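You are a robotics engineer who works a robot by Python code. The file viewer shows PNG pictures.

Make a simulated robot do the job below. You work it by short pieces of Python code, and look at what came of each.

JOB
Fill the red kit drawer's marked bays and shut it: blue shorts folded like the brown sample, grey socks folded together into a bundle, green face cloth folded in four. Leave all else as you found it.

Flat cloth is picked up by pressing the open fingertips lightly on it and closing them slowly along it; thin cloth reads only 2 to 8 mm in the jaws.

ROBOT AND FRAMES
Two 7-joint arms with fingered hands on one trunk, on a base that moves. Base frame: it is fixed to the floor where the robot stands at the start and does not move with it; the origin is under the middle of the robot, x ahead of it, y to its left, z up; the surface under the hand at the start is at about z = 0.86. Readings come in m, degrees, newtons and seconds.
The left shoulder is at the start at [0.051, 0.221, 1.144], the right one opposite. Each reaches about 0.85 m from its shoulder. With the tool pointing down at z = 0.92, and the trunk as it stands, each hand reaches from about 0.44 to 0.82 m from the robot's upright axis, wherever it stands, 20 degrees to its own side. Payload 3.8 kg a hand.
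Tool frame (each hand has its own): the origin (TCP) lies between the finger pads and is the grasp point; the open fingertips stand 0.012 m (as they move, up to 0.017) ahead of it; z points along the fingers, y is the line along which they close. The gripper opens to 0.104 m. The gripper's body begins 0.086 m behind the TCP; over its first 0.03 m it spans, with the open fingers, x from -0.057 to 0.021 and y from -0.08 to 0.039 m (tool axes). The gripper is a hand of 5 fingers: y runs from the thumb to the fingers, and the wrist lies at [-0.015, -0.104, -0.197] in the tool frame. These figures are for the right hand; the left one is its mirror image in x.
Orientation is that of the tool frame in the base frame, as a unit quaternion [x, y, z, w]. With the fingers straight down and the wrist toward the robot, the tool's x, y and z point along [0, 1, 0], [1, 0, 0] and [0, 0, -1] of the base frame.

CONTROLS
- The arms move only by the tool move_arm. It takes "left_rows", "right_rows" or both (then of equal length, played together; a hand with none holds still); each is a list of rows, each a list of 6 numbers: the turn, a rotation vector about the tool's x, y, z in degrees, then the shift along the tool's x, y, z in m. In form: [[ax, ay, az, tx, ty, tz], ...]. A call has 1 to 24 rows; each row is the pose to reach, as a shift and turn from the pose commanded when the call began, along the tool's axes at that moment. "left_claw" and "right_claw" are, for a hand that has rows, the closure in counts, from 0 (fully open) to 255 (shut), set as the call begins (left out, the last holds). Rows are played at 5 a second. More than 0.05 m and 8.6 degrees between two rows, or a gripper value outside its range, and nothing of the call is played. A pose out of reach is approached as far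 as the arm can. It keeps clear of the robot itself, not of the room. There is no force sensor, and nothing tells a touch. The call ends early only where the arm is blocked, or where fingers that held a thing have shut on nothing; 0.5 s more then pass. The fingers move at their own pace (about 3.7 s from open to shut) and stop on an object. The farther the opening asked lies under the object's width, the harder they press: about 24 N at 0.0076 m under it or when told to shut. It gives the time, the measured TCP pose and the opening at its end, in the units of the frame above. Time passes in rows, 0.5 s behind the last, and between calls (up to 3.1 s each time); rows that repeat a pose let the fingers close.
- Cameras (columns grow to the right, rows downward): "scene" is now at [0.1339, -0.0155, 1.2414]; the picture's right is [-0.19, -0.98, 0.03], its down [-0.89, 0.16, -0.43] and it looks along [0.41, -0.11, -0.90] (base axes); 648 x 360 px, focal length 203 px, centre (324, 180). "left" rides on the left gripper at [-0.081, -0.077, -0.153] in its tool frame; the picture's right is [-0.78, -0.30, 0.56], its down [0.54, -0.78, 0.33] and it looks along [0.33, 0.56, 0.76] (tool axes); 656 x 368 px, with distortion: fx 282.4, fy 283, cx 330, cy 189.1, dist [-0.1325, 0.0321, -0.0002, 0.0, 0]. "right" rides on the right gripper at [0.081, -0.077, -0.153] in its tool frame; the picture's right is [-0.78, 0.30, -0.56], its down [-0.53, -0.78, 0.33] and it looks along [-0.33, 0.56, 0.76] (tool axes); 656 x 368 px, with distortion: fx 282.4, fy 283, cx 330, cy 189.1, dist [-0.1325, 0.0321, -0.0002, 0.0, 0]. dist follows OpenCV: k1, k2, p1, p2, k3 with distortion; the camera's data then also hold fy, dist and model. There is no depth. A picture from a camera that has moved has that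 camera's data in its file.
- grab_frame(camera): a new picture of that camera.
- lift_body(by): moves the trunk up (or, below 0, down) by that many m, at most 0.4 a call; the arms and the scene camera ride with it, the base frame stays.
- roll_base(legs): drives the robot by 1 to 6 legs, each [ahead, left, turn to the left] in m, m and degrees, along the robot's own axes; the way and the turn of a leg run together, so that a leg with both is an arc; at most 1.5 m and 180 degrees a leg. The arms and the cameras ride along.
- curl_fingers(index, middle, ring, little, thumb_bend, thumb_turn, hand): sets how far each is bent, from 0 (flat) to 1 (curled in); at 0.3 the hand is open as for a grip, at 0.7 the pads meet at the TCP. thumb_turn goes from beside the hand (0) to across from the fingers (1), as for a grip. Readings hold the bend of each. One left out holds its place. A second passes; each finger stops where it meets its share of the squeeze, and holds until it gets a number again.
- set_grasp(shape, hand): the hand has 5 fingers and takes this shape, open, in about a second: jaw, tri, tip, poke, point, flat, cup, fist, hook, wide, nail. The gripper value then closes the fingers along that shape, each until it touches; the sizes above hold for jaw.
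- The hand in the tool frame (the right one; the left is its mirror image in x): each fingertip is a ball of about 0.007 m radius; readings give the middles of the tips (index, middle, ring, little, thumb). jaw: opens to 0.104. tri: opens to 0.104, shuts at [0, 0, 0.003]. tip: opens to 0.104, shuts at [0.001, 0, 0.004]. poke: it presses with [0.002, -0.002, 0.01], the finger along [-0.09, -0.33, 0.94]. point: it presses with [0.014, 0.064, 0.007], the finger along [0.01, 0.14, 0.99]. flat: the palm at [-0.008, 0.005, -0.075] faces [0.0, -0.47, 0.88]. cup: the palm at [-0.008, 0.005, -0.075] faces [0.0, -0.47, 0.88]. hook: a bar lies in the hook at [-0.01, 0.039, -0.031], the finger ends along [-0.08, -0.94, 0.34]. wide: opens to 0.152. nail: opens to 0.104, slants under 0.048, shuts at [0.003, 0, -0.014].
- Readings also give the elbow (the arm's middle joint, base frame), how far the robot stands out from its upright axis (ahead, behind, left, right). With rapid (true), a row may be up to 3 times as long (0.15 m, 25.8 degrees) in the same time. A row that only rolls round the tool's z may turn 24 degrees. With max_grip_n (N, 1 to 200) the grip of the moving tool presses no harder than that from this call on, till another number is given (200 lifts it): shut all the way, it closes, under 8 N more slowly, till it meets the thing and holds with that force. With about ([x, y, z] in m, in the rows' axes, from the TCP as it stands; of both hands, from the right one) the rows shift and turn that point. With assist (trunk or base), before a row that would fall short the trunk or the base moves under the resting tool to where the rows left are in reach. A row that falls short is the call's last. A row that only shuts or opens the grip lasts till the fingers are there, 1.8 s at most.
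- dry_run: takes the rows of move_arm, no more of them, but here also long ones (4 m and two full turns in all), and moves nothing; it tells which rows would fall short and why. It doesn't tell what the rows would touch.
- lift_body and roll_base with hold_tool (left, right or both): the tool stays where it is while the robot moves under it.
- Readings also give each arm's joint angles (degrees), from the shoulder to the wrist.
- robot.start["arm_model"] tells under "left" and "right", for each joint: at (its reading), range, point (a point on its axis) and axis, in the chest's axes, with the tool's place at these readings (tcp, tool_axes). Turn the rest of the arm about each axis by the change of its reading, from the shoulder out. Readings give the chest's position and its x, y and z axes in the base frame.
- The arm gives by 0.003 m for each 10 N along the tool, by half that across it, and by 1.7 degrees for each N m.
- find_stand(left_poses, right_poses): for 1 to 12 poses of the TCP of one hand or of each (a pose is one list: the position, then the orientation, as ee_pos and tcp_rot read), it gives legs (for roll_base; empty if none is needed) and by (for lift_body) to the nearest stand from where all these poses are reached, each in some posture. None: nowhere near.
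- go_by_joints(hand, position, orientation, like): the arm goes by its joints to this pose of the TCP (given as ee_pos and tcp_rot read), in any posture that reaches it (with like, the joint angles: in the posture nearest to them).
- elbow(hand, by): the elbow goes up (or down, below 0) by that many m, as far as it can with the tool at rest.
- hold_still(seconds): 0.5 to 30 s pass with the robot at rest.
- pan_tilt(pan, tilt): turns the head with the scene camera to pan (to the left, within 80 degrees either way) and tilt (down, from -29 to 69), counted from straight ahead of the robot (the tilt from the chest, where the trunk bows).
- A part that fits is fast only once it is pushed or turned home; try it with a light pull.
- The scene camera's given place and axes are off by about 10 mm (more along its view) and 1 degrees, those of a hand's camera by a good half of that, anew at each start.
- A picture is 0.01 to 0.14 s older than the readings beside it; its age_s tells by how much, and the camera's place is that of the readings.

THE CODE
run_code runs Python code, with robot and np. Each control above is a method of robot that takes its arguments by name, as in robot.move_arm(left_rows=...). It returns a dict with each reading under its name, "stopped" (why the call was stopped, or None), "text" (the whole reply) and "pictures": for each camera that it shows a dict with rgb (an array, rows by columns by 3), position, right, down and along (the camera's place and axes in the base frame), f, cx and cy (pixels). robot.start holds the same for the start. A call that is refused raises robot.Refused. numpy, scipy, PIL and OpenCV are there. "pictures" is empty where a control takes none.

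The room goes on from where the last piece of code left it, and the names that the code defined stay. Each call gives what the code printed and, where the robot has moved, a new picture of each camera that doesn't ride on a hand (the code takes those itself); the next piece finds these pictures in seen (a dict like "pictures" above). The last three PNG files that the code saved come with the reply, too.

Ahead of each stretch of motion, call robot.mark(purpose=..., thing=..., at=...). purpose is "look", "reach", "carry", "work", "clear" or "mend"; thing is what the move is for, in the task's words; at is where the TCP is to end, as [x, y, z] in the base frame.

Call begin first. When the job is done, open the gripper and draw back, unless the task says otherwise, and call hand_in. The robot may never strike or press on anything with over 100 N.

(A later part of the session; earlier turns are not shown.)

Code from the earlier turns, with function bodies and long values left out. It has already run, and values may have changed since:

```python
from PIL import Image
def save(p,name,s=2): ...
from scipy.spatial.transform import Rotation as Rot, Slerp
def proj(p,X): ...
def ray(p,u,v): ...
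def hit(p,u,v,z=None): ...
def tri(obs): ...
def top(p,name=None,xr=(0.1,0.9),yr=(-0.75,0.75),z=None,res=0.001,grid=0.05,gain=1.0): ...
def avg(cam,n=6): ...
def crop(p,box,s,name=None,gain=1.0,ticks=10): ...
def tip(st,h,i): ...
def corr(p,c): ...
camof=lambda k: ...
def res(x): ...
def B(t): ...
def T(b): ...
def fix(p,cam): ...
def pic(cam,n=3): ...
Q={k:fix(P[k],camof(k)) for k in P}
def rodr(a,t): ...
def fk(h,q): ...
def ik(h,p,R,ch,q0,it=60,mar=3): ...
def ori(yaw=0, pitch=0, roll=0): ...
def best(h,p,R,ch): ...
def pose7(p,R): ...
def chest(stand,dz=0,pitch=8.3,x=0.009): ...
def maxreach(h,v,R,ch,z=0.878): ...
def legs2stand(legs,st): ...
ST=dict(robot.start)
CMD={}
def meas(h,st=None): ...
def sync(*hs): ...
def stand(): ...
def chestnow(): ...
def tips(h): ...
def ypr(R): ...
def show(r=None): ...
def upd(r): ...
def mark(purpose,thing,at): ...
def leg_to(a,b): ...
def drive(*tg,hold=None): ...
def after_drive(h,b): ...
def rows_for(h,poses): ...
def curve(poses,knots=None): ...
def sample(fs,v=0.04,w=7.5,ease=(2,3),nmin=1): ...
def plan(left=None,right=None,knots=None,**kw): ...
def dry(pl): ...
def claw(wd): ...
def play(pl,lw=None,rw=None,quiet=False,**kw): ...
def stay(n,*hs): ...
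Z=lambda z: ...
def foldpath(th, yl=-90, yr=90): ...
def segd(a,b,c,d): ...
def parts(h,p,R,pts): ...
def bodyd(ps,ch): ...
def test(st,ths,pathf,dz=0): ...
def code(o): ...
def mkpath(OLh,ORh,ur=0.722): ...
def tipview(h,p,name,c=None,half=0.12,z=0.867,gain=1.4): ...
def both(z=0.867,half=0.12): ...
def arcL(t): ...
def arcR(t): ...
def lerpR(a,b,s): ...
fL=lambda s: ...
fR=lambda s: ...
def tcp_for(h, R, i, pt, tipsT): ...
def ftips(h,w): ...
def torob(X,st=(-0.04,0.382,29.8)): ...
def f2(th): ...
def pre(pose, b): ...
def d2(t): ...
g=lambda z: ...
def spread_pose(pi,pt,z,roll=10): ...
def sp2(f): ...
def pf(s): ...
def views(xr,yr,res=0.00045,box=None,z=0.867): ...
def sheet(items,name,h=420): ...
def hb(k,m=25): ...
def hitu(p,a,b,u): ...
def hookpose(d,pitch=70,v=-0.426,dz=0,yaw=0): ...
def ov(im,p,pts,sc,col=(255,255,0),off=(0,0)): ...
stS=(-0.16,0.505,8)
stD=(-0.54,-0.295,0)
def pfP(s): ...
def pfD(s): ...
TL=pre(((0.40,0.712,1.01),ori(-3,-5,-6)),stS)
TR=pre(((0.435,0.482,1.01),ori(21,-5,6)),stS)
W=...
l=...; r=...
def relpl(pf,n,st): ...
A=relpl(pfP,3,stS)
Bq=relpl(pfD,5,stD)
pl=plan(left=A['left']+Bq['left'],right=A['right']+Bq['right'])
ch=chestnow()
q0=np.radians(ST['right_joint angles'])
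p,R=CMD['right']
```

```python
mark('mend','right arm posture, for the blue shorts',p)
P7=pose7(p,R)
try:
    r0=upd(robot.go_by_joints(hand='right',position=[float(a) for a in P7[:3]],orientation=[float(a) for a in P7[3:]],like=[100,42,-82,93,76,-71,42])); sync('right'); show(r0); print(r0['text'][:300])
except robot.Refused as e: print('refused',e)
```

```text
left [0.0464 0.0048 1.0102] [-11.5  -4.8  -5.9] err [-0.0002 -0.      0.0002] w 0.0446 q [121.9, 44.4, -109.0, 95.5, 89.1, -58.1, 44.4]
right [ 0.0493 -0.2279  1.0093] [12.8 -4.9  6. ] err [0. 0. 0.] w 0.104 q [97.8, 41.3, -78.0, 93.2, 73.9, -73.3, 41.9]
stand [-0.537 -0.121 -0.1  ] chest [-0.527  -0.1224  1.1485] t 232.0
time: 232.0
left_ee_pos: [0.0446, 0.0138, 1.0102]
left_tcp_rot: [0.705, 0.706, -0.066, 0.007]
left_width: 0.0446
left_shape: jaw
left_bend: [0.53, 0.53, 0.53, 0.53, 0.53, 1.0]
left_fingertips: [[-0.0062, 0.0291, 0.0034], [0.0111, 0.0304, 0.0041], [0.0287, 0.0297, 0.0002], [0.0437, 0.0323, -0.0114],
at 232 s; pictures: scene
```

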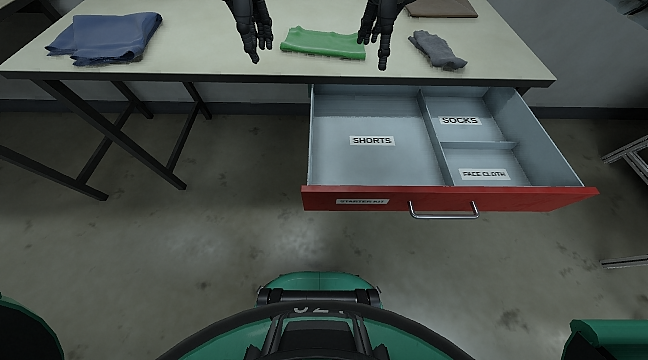

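```python
mark('reach','blue shorts',(0.42,0.6,1.01))
drive((-0.46,0.14,0),stS)
l,r,s=views((0.15,0.56),(0.40,0.82),res=0.0005,box=(220,40,440,200),z=0.878)
Q['l24']=l;Q['r24']=r;Q['s24']=s
```

```text
left [0.3946 0.7222 1.0096] [-2.6 -4.9 -6.1] err [0. 0. 0.] w 0.0446 q [121.9, 44.4, -109.0, 95.5, 89.1, -58.1, 44.4]
right [0.4328 0.4926 1.0092] [21.5 -5.   6.1] err [0. 0. 0.] w 0.104 q [97.7, 41.3, -78.0, 93.3, 73.9, -73.3, 42.0]
stand [-0.167  0.508  8.7  ] chest [-0.1528  0.509   1.1484] t 237.3
at 237 s; pictures: scene, t1.png, a.png, c1.png
```

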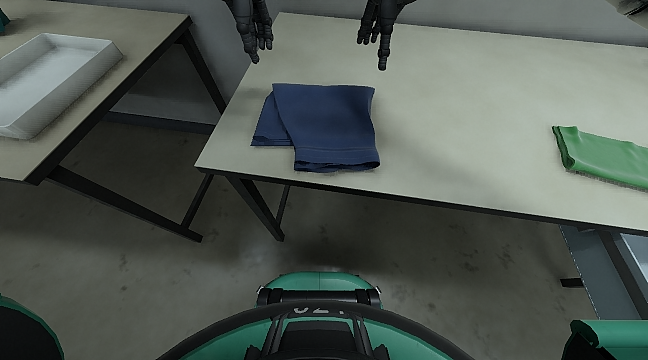

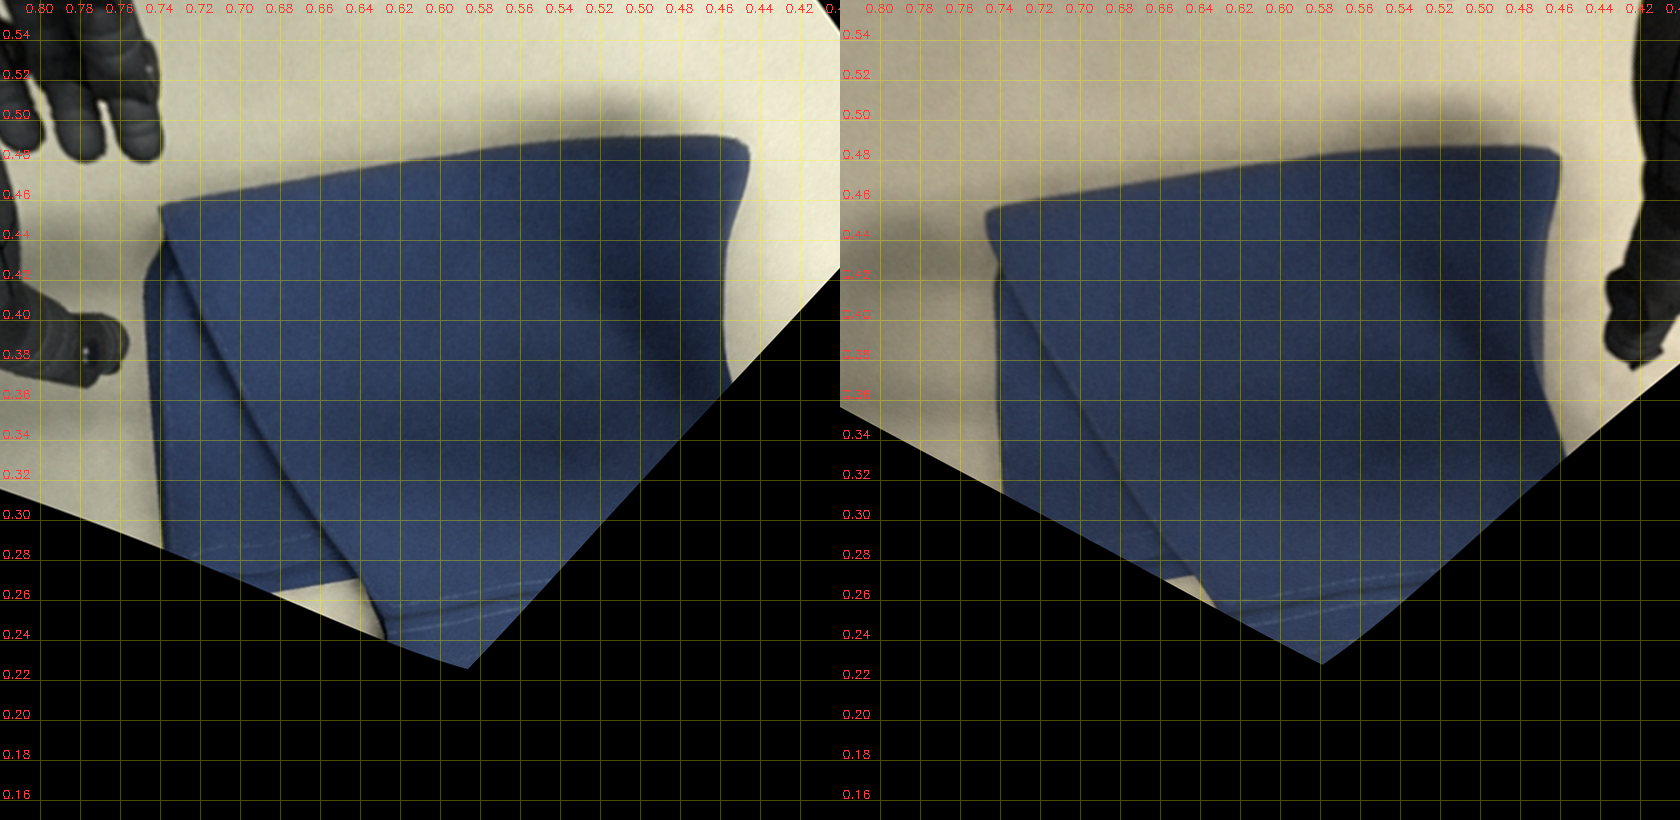

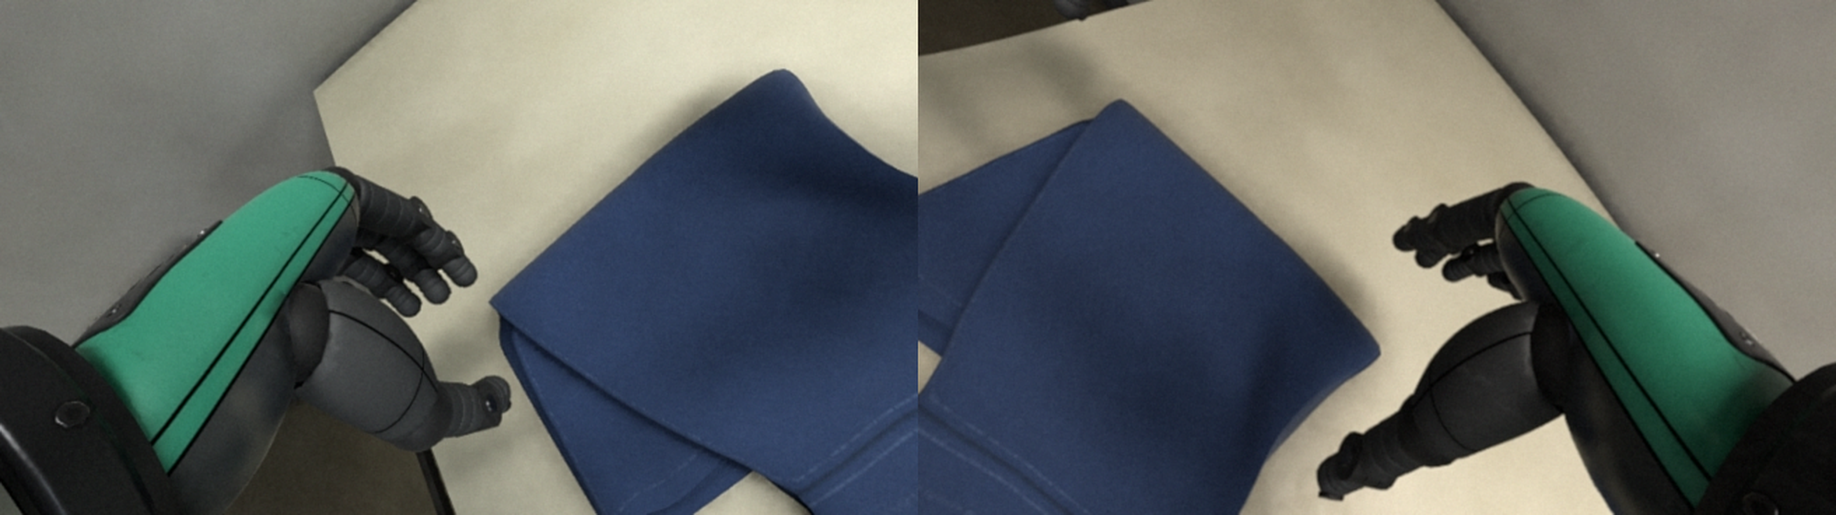

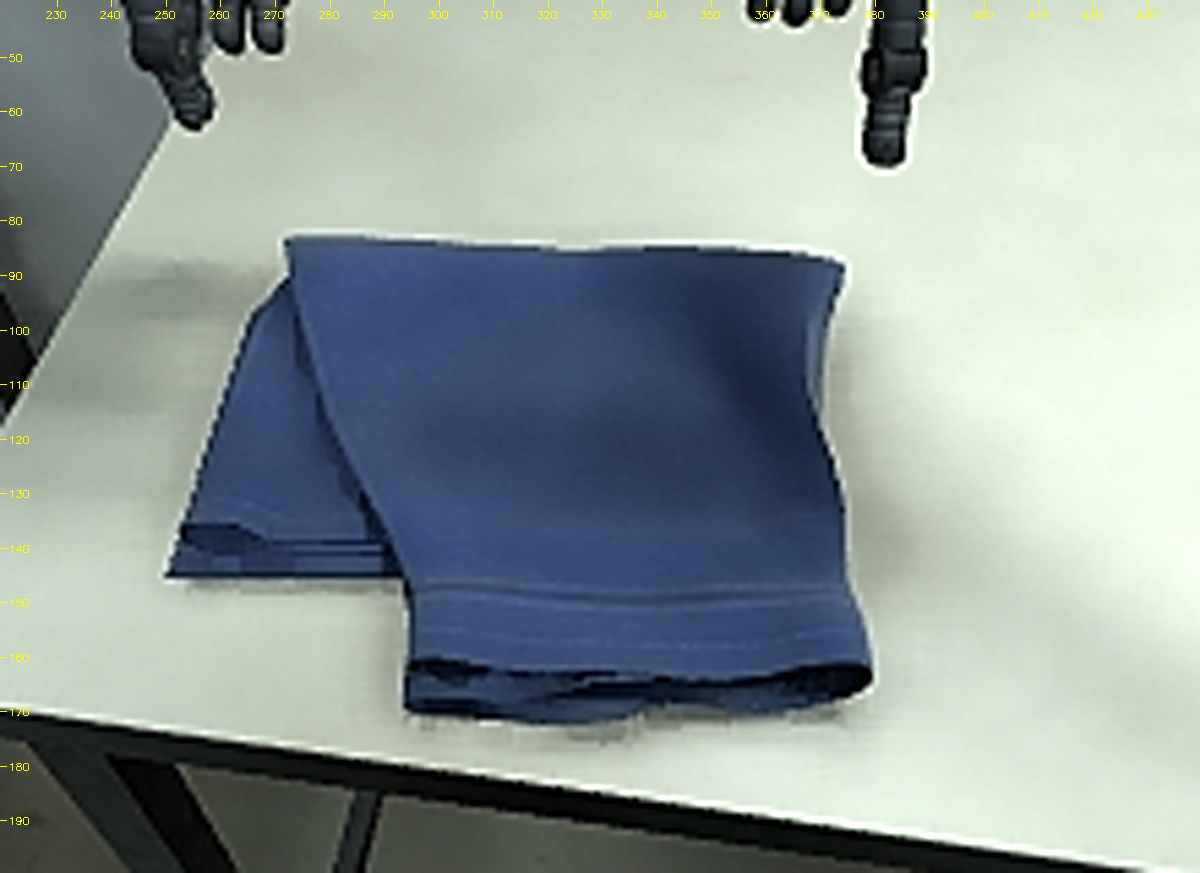

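```python
GL=(np.array([0.444,0.702,0.881]),ori(-2,-6,-10)); GR=(np.array([0.463,0.503,0.881]),ori(15,-6,10))
for o in test(stand(),[0],lambda s:(GL,GR)): print(np.round(o[:5],3))
pl=plan(left=[(GL[0]+[-0.005,0.003,0.09],GL[1]),(GL[0]+[0.002,0,0.05],GL[1])],right=[(GR[0]+[-0.003,0,0.09],GR[1]),(GR[0]+[0.002,0,0.05],GR[1])],v=0.02,nmin=8)
if dry(pl):
    mark('reach','blue shorts',(GL[0]+GR[0])/2)
    play(pl,lw=0.052,rw=0.052)
    l,r=both(z=0.885,half=0.09)
    print(np.round(tips('left'),3)); print(np.round(tips('right'),3))
```

```text
[0.    0.    0.226 0.231 0.052]
8 rows: every row is in reach
left [0.4454 0.7015 0.9317] [-1.7 -5.8 -9.9] err [-0.0006 -0.0005  0.0007] w 0.0502 q [110.3, 35.0, -109.3, 81.0, 89.0, -49.0, 42.5]
right [0.4642 0.5029 0.931 ] [15.2 -5.7 10. ] err [-0.0008 -0.0001 -0.    ] w 0.0514 q [89.8, 37.4, -79.9, 85.3, 68.0, -65.1, 47.0]
stand [-0.167  0.508  8.7  ] chest [-0.1537  0.5084  1.1491] t 239.5
[[0.478 0.694 0.925]
 [0.478 0.71  0.923]
 [0.478 0.728 0.924]
 [0.482 0.744 0.932]
 [0.412 0.702 0.932]]
[[0.492 0.518 0.925]
 [0.498 0.501 0.923]
 [0.504 0.486 0.922]
 [0.511 0.47  0.932]
 [0.432 0.494 0.931]]
at 239 s; pictures: scene, t1.png, a.png
```

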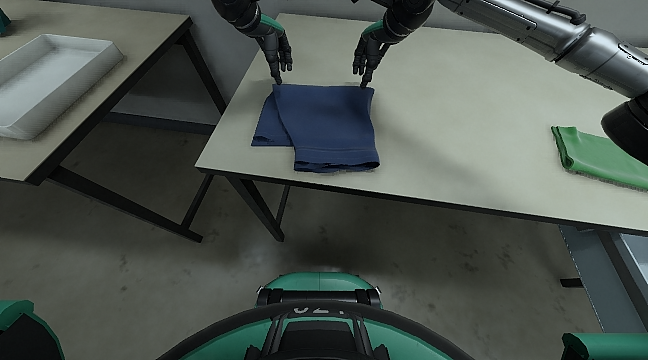

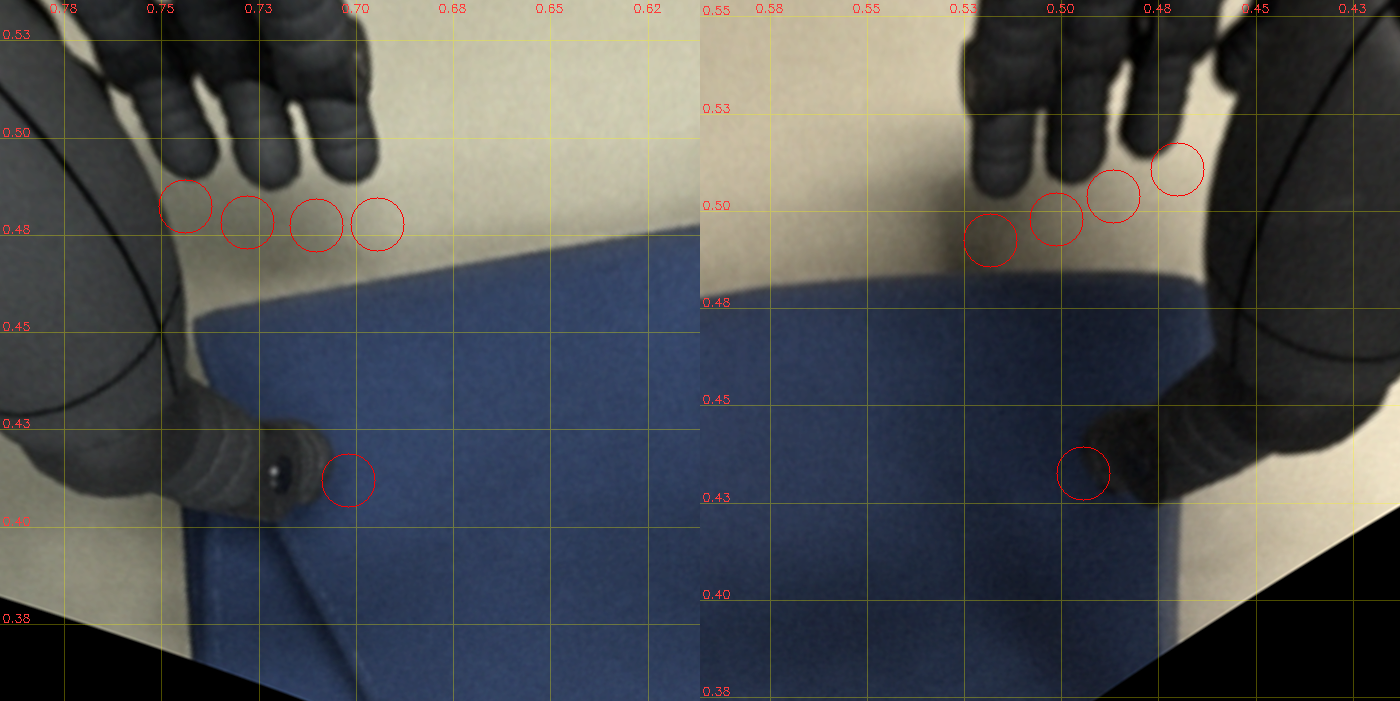

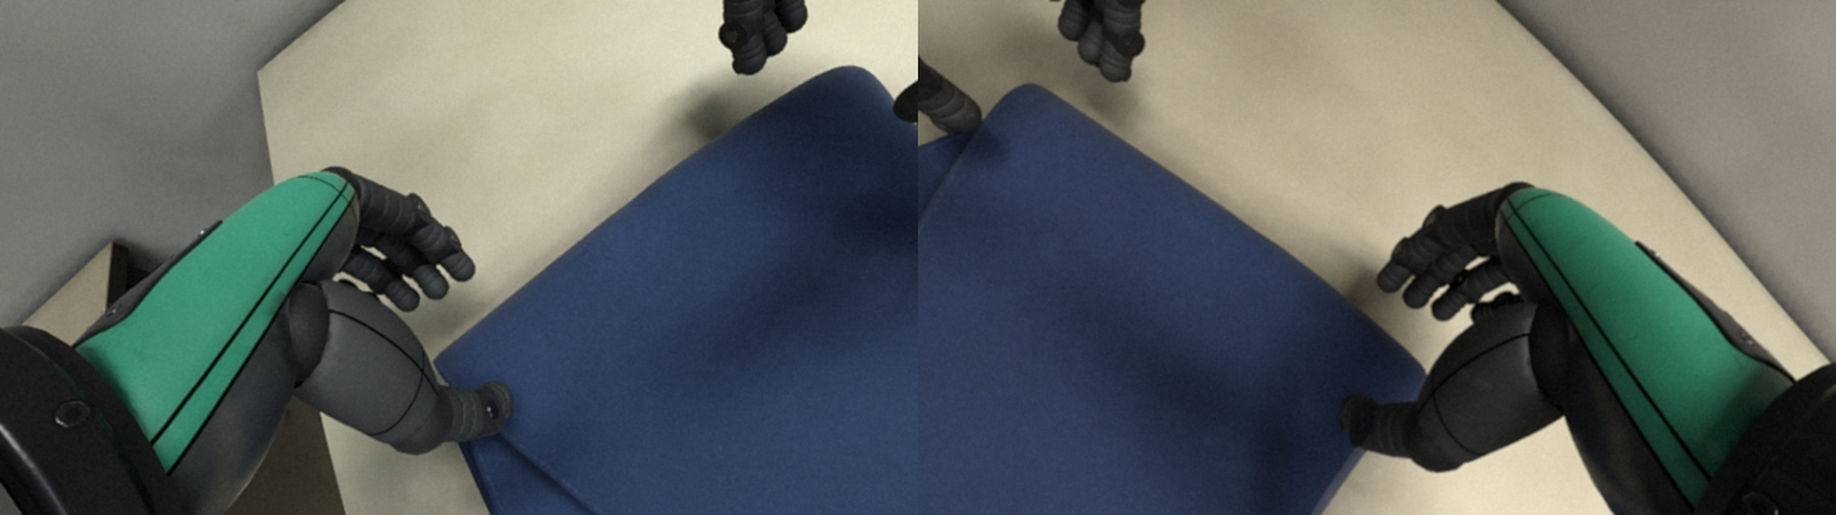

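```python
RL,RR=ori(-2,-4,-9),ori(15,-4,9)
pL=np.array([0.444,0.701,0.8785]); pR=np.array([0.465,0.503,0.8785])
play(plan(left=[(pL,RL)],right=[(pR,RR)],v=0.015))
dL=-0.02*np.array([1,-0.03,0])+Z(-0.001); dR=-0.02*np.array([0.966,0.26,0])+Z(-0.001)
ss=np.clip(np.arange(1,13)/9.0,0,1)
play({'left':[(pL+dL*s,RL) for s in ss],'right':[(pR+dR*s,RR) for s in ss]},lw=0,rw=0)
l,r=both(z=0.885,half=0.09)
```

```text
left [0.4439 0.7007 0.8806] [-1.9 -3.8 -8.8] err [-0.0001 -0.0003  0.0021] w 0.0512 q [106.7, 34.6, -112.9, 82.4, 81.5, -42.4, 47.8]
right [0.4644 0.5023 0.8793] [15.3 -4.1  9.2] err [-0.0006 -0.0007  0.0008] w 0.0515 q [86.3, 37.8, -83.9, 85.8, 62.7, -58.4, 49.7]
stand [-0.167  0.508  8.7  ] chest [-0.1541  0.5082  1.1491] t 241.2
left [0.4241 0.7002 0.8818] [-2.  -3.6 -8.9] err [ 0.0001 -0.0014  0.0043] w 0.0024 q [107.8, 37.7, -113.4, 88.3, 78.2, -42.8, 51.6]
right [0.4449 0.4976 0.8806] [15.3 -3.9  9.2] err [-0.0008 -0.0002  0.0031] w 0.0077 q [85.7, 40.9, -83.8, 91.5, 61.2, -59.3, 52.6]
stand [-0.167  0.508  8.7  ] chest [-0.1548  0.5082  1.1494] t 244.2
at 244 s; pictures: scene, t1.png, a.png
```

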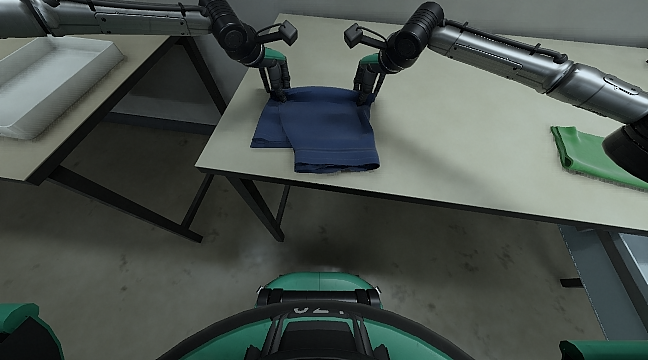

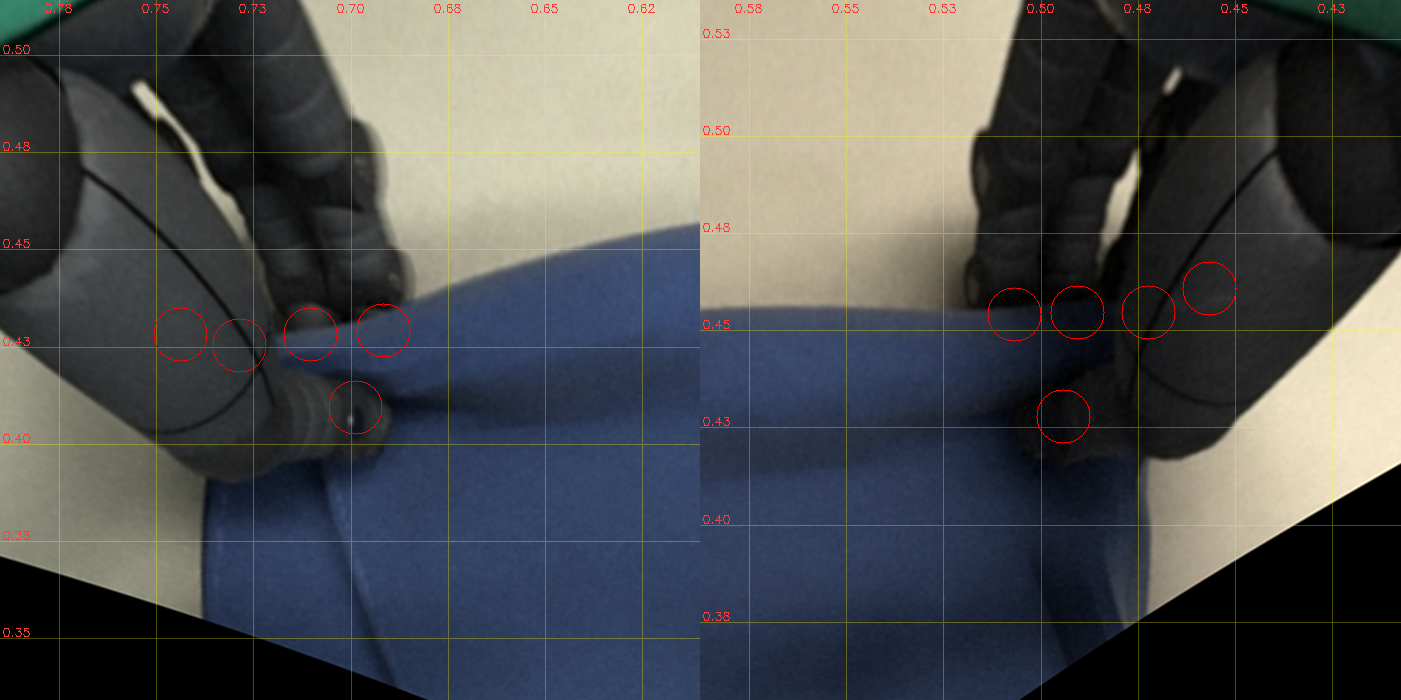

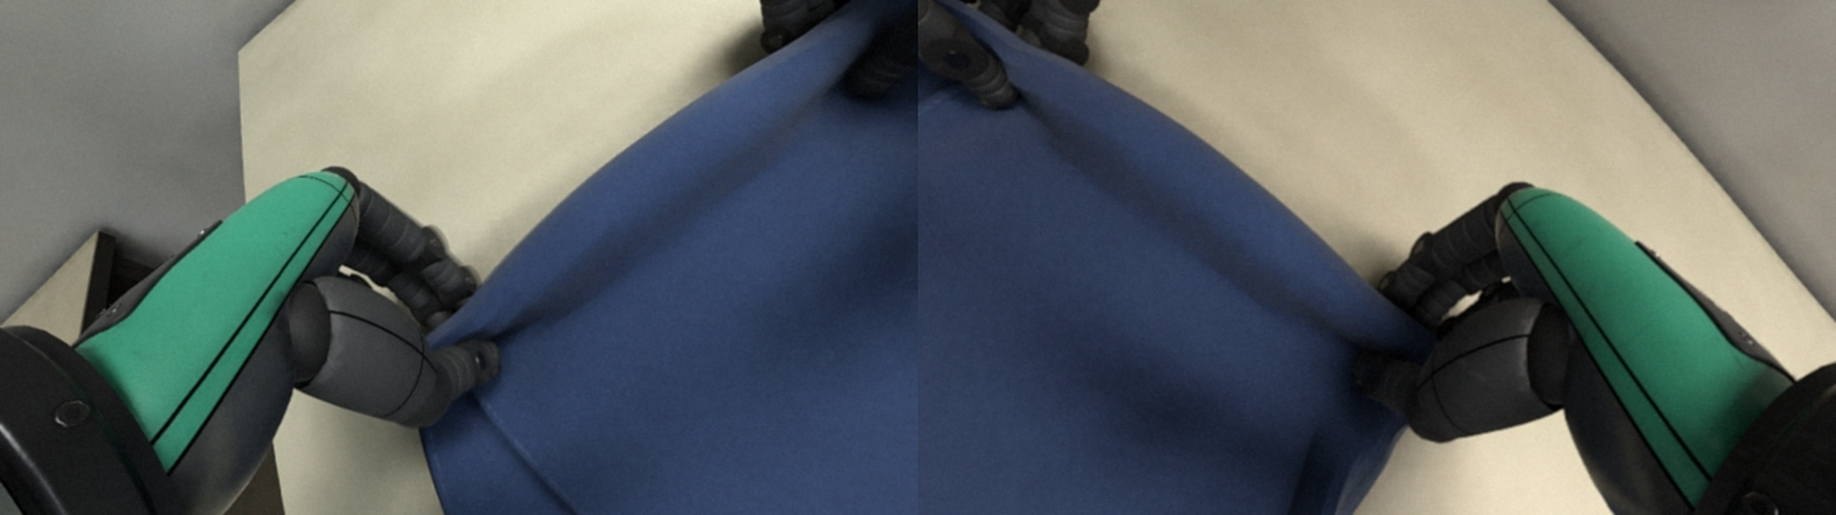

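```python
def rel(a,b,z,yaw,pitch,roll,st=None):
    st=stand() if st is None else st; Rz=Rot.from_euler('z',st[2],degrees=True)
    return Rz.apply([a,b,z])+[st[0],st[1],0],ori(yaw+st[2],pitch,roll)
LW=[(CMD['left'][0]+[-0.002,0,0.035],RL),rel(0.585,0.102,0.985,-10,-4,-9),rel(0.52,0.102,1.085,-9,-2,-9),rel(0.45,0.102,1.145,-8,0,-9)]
RW=[(CMD['right'][0]+[-0.002,0,0.035],RR),rel(0.577,-0.102,0.98,7,-4,9),rel(0.515,-0.102,1.078,7,-2,9),rel(0.45,-0.102,1.137,8,0,9)]
pl=plan(left=LW,right=RW,v=0.025,ease=(4,3))
if dry(pl):
    mark('carry','blue shorts',(LW[-1][0]+RW[-1][0])/2)
    play(pl)
    l,r,s=views((0.15,0.56),(0.40,0.82),res=0.0005,box=(200,0,450,190),z=0.878)
    Q['l25']=l;Q['r25']=r;Q['s25']=s
```

```text
16 rows: every row is in reach
left [0.2615 0.6768 1.1447] [ 0.8  0.  -9. ] err [-0.0011 -0.     -0.0003] w 0.0 q [140.1, 55.7, -99.4, 120.6, 95.3, -73.5, 62.8]
right [0.2929 0.4752 1.1366] [16.5  0.1  9. ] err [-0.0005  0.     -0.0004] w 0.0 q [108.7, 53.0, -66.6, 121.2, 83.0, -88.9, 63.5]
stand [-0.167  0.508  8.7  ] chest [-0.1529  0.5084  1.1487] t 248.2
at 249 s; pictures: scene, t1.png, a.png, c1.png
```

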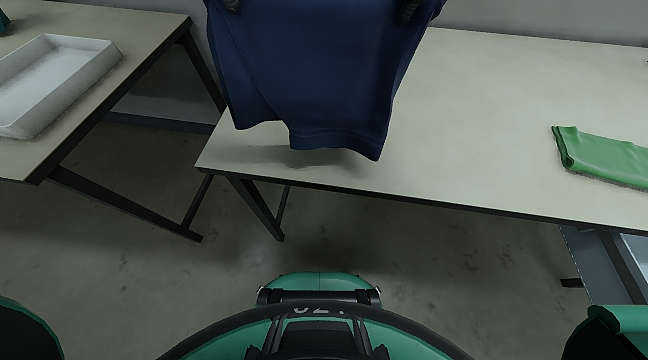

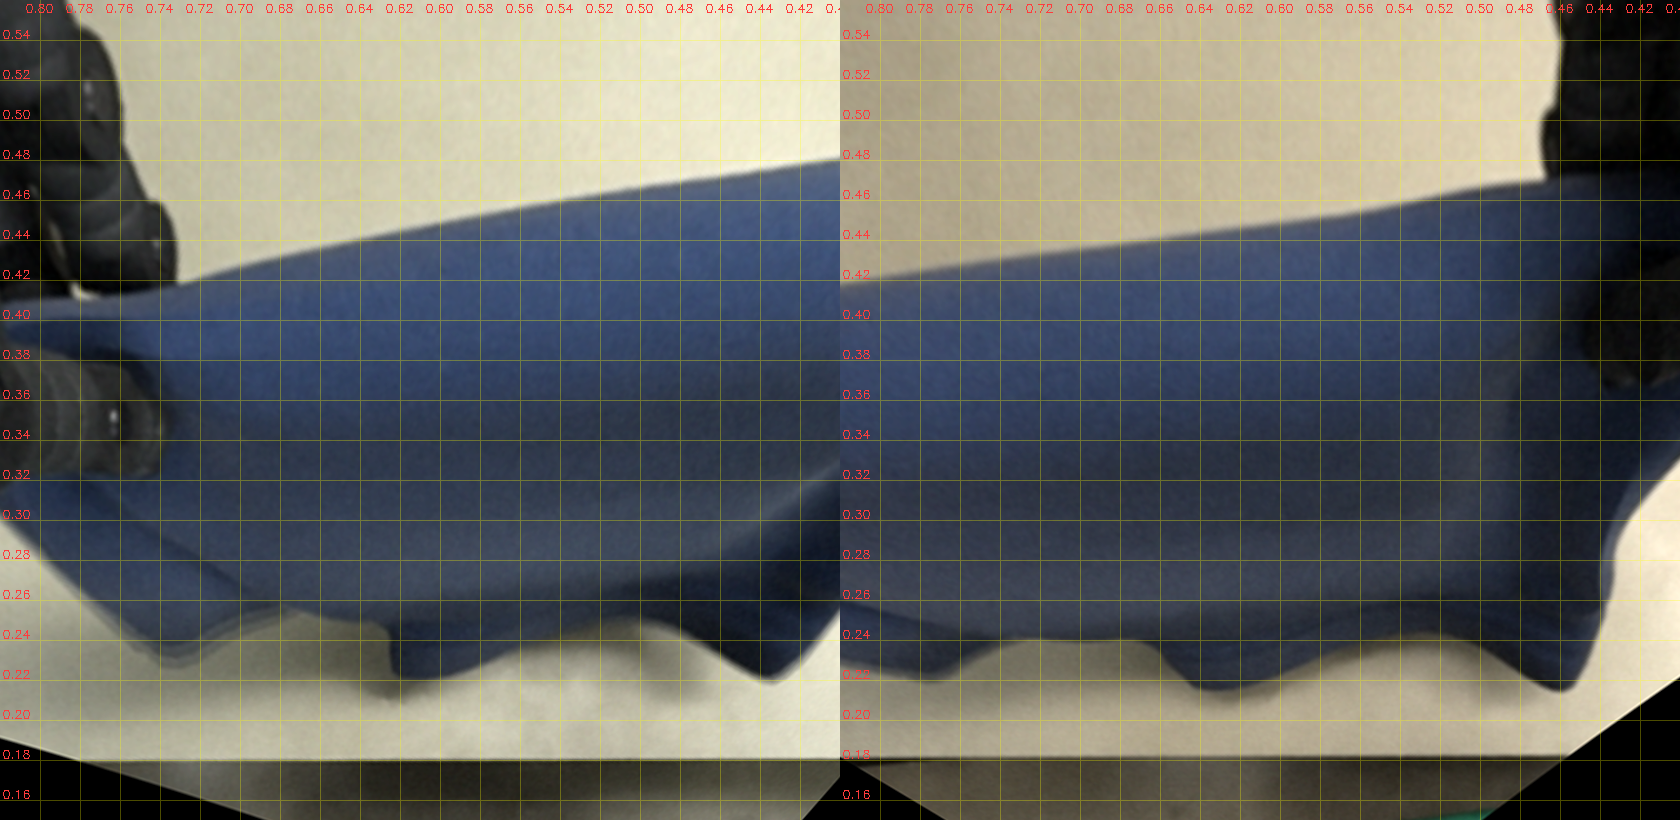

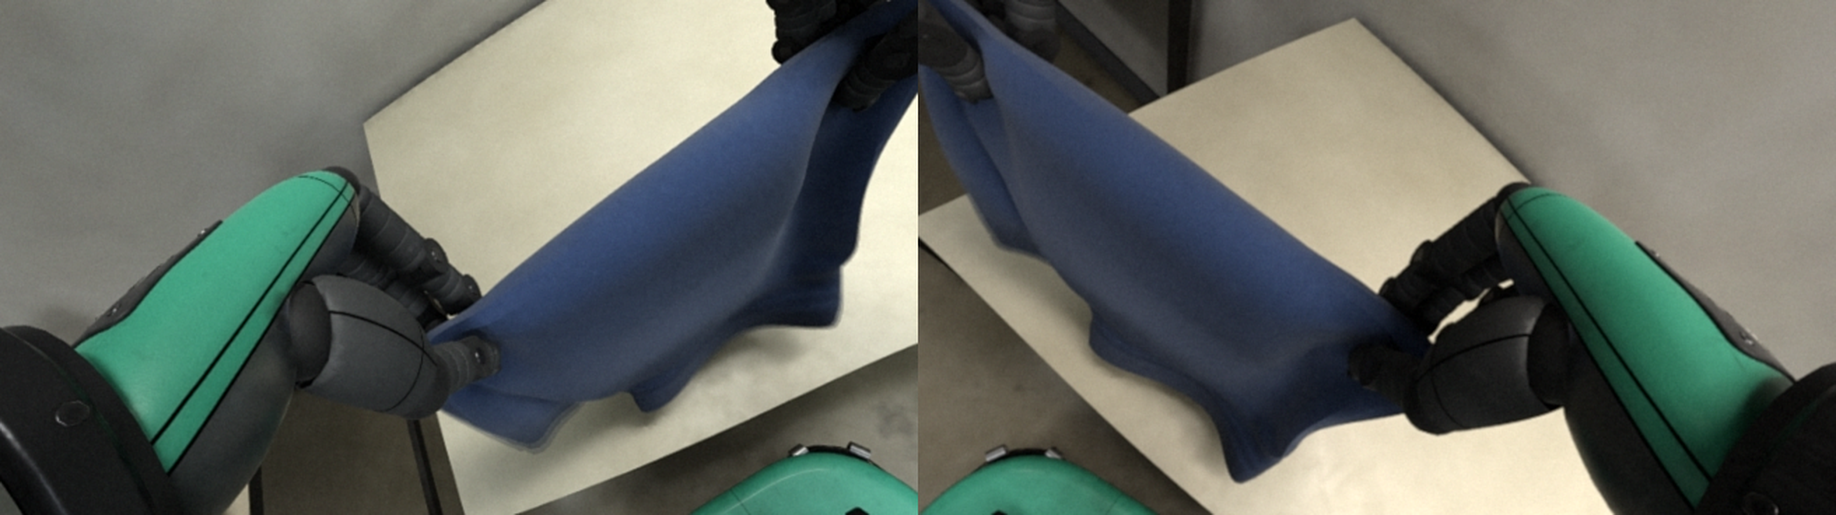

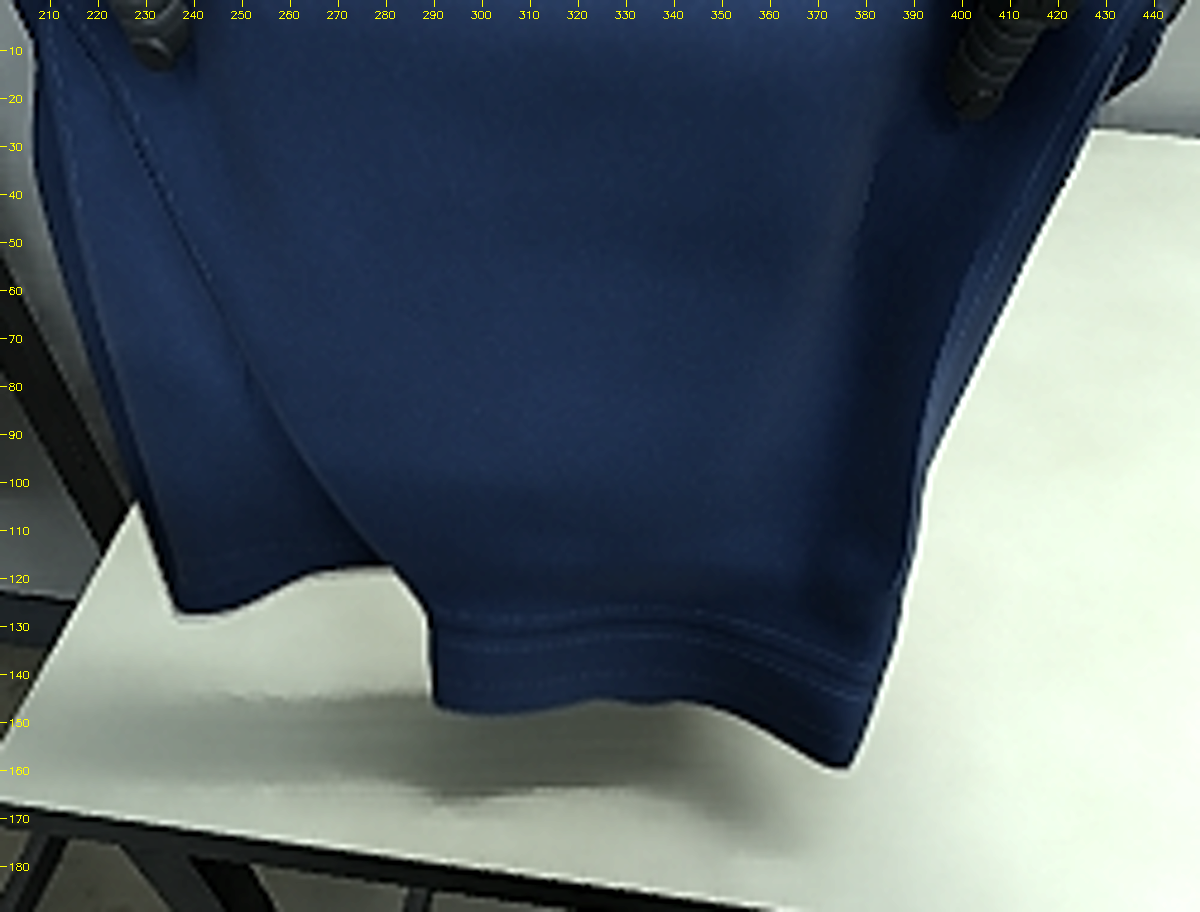

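```python
mark('carry','blue shorts',(-0.07,-0.309,1.14))
drive((-0.47,0.14,0),(-0.52,-0.309,0))
upd(robot.hold_still(seconds=0.5)); sync()
l,r,s=views((-0.25,0.2),(-0.55,-0.05),res=0.0006,box=(180,0,470,240),z=0.73)
Q['l26']=l;Q['r26']=r;Q['s26']=s
```

```text
left [-0.0705 -0.193   1.1448] [-7.1  0.1 -9. ] err [0. 0. 0.] w 0.0 q [140.1, 55.6, -99.4, 120.4, 95.3, -73.5, 62.7]
right [-0.0685 -0.3968  1.1366] [8.5 0.1 8.9] err [0. 0. 0.] w 0.0 q [108.6, 53.0, -66.6, 121.2, 83.0, -88.9, 63.4]
stand [-0.522 -0.305  0.7  ] chest [-0.5053 -0.3016  1.1487] t 255.6
at 257 s; pictures: scene, t1.png, a.png, c1.png
```

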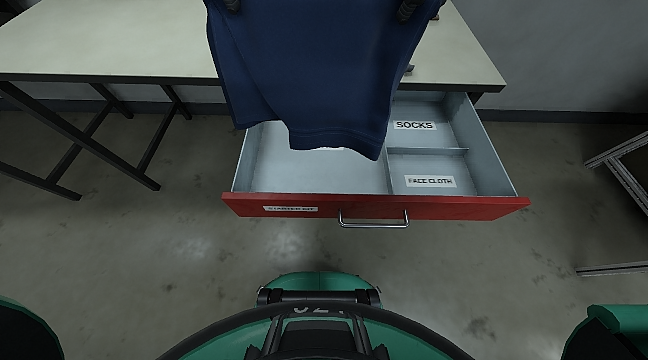

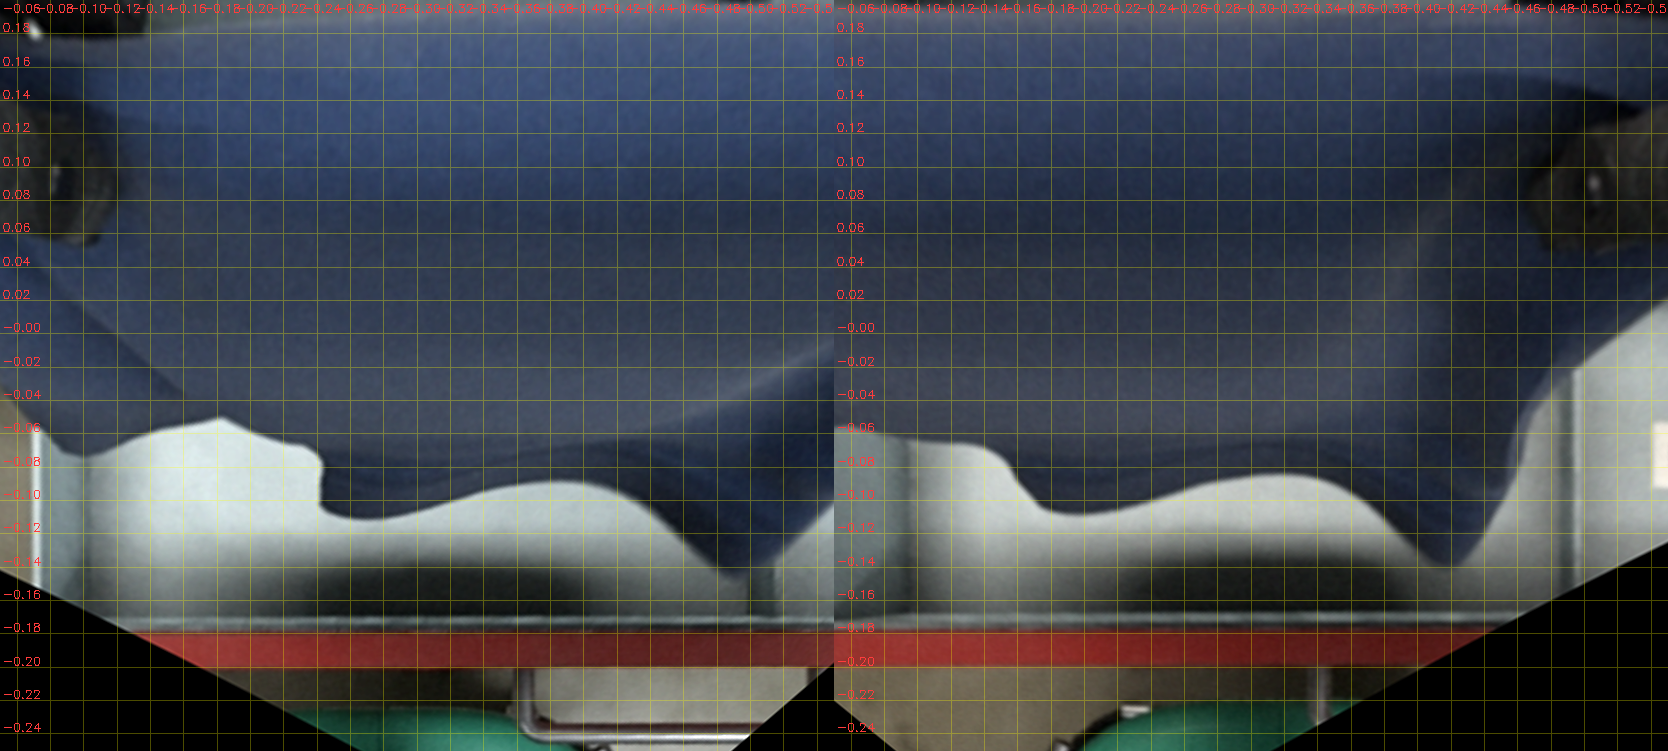

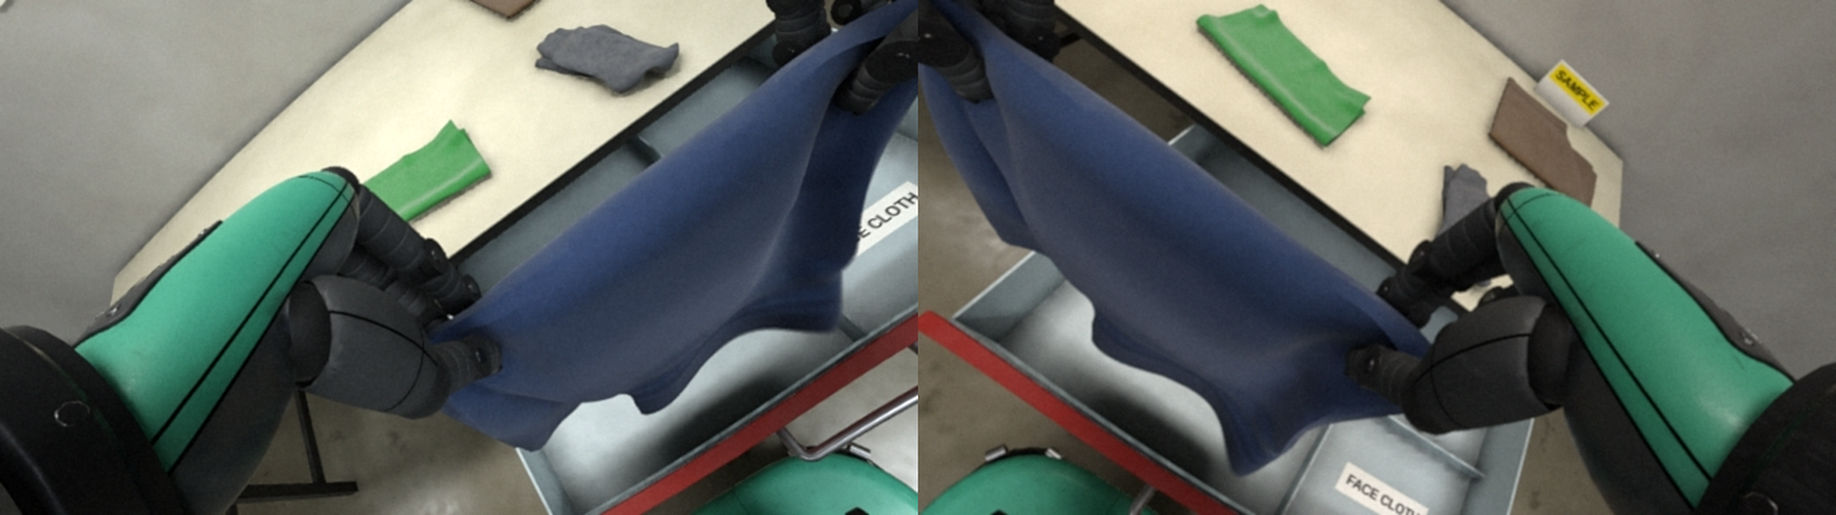

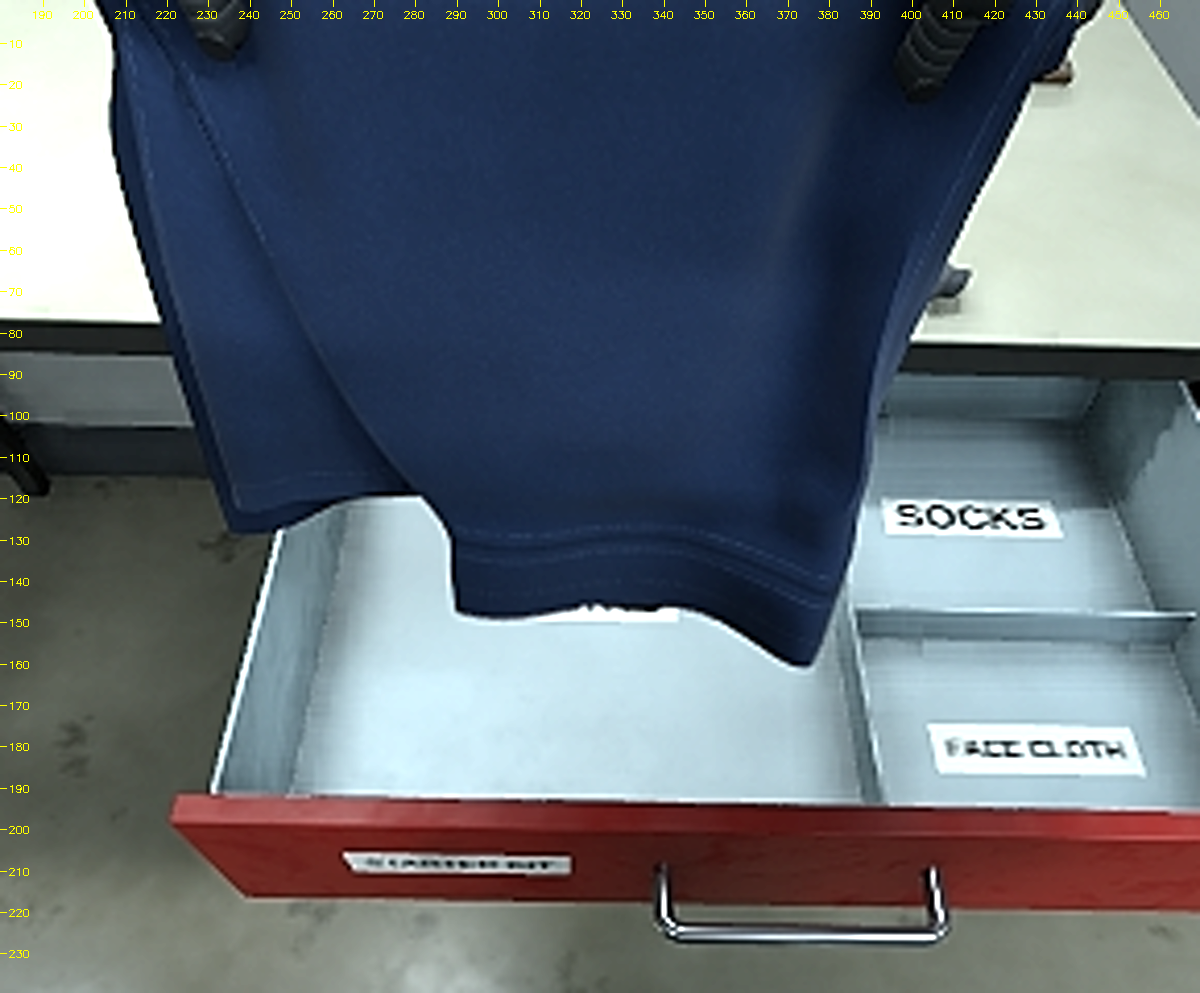

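```python
def ap(p_,u,v,z=0.73): return (p_,*proj(p_,np.array([[u,v,z]]))[0])
for nm,o in (('wr',[ap(l,-0.146,-0.49),ap(r,-0.14,-0.42),(s,375,160)]),('wl',[ap(l,-0.108,-0.245),ap(r,-0.106,-0.175),(s,291,148)]),('hem',[ap(l,-0.073,-0.09),(s,236,128)])):
    X,e=tri(o); print(nm,np.round(X,3),np.round(e,3))
print(np.round(hit(s,251,192,0.73),3),np.round(hit(s,387,190,0.73),3),np.round(hit(s,263,130,0.73),3))
```

```text
wr [-0.147 -0.4    0.931] [0.002 0.006 0.004]
wl [-0.123 -0.241  0.931] [0.001 0.003 0.002]
hem [-0.108 -0.147  0.965] [0.003 0.003]
[-0.126 -0.107  0.73 ] [-0.11  -0.491  0.73 ] [ 0.105 -0.103  0.73 ]
at 257 s; pictures: none, as the robot has not moved
```

```python
vc=-0.303
path=[(-0.065,1.05,0),(-0.06,0.955,-2),(0.0,0.898,-6),(0.053,0.83,-8),(0.085,0.778,-7),(0.092,0.753,-5)]
LW=[((u,vc+0.102,z+0.008*(z-0.753)/0.39),ori(-8,pt,-9)) for u,z,pt in path]
RW=[((u-0.008*(1.05-z)/0.3,vc-0.102,z),ori(8,pt,9)) for u,z,pt in path]
pl=plan(left=LW,right=RW,v=0.025,ease=(3,4))
if dry(pl):
    mark('carry','blue shorts',(0.088,vc,0.753))
    play(pl)
    l,r,s=views((-0.2,0.22),(-0.52,-0.07),res=0.00052,box=(220,70,420,220),z=0.745)
    Q['l27']=l;Q['r27']=r;Q['s27']=s
```

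```text
21 rows: every row is in reach
left [ 0.0918 -0.2016  0.754 ] [-8.1 -5.  -9. ] err [-0.0002 -0.0006  0.001 ] w 0.0 q [95.1, 30.0, -118.1, 77.8, 68.0, -32.8, 60.6]
right [ 0.0833 -0.4046  0.7544] [ 7.9 -4.9  9.1] err [-0.0007  0.0004  0.0014] w 0.0 q [75.3, 37.2, -88.5, 81.9, 54.0, -46.6, 52.4]
stand [-0.522 -0.305  0.7  ] chest [-0.5061 -0.303   1.1493] t 262.2
at 262 s; pictures: scene, t1.png, a.png, c1.png
```

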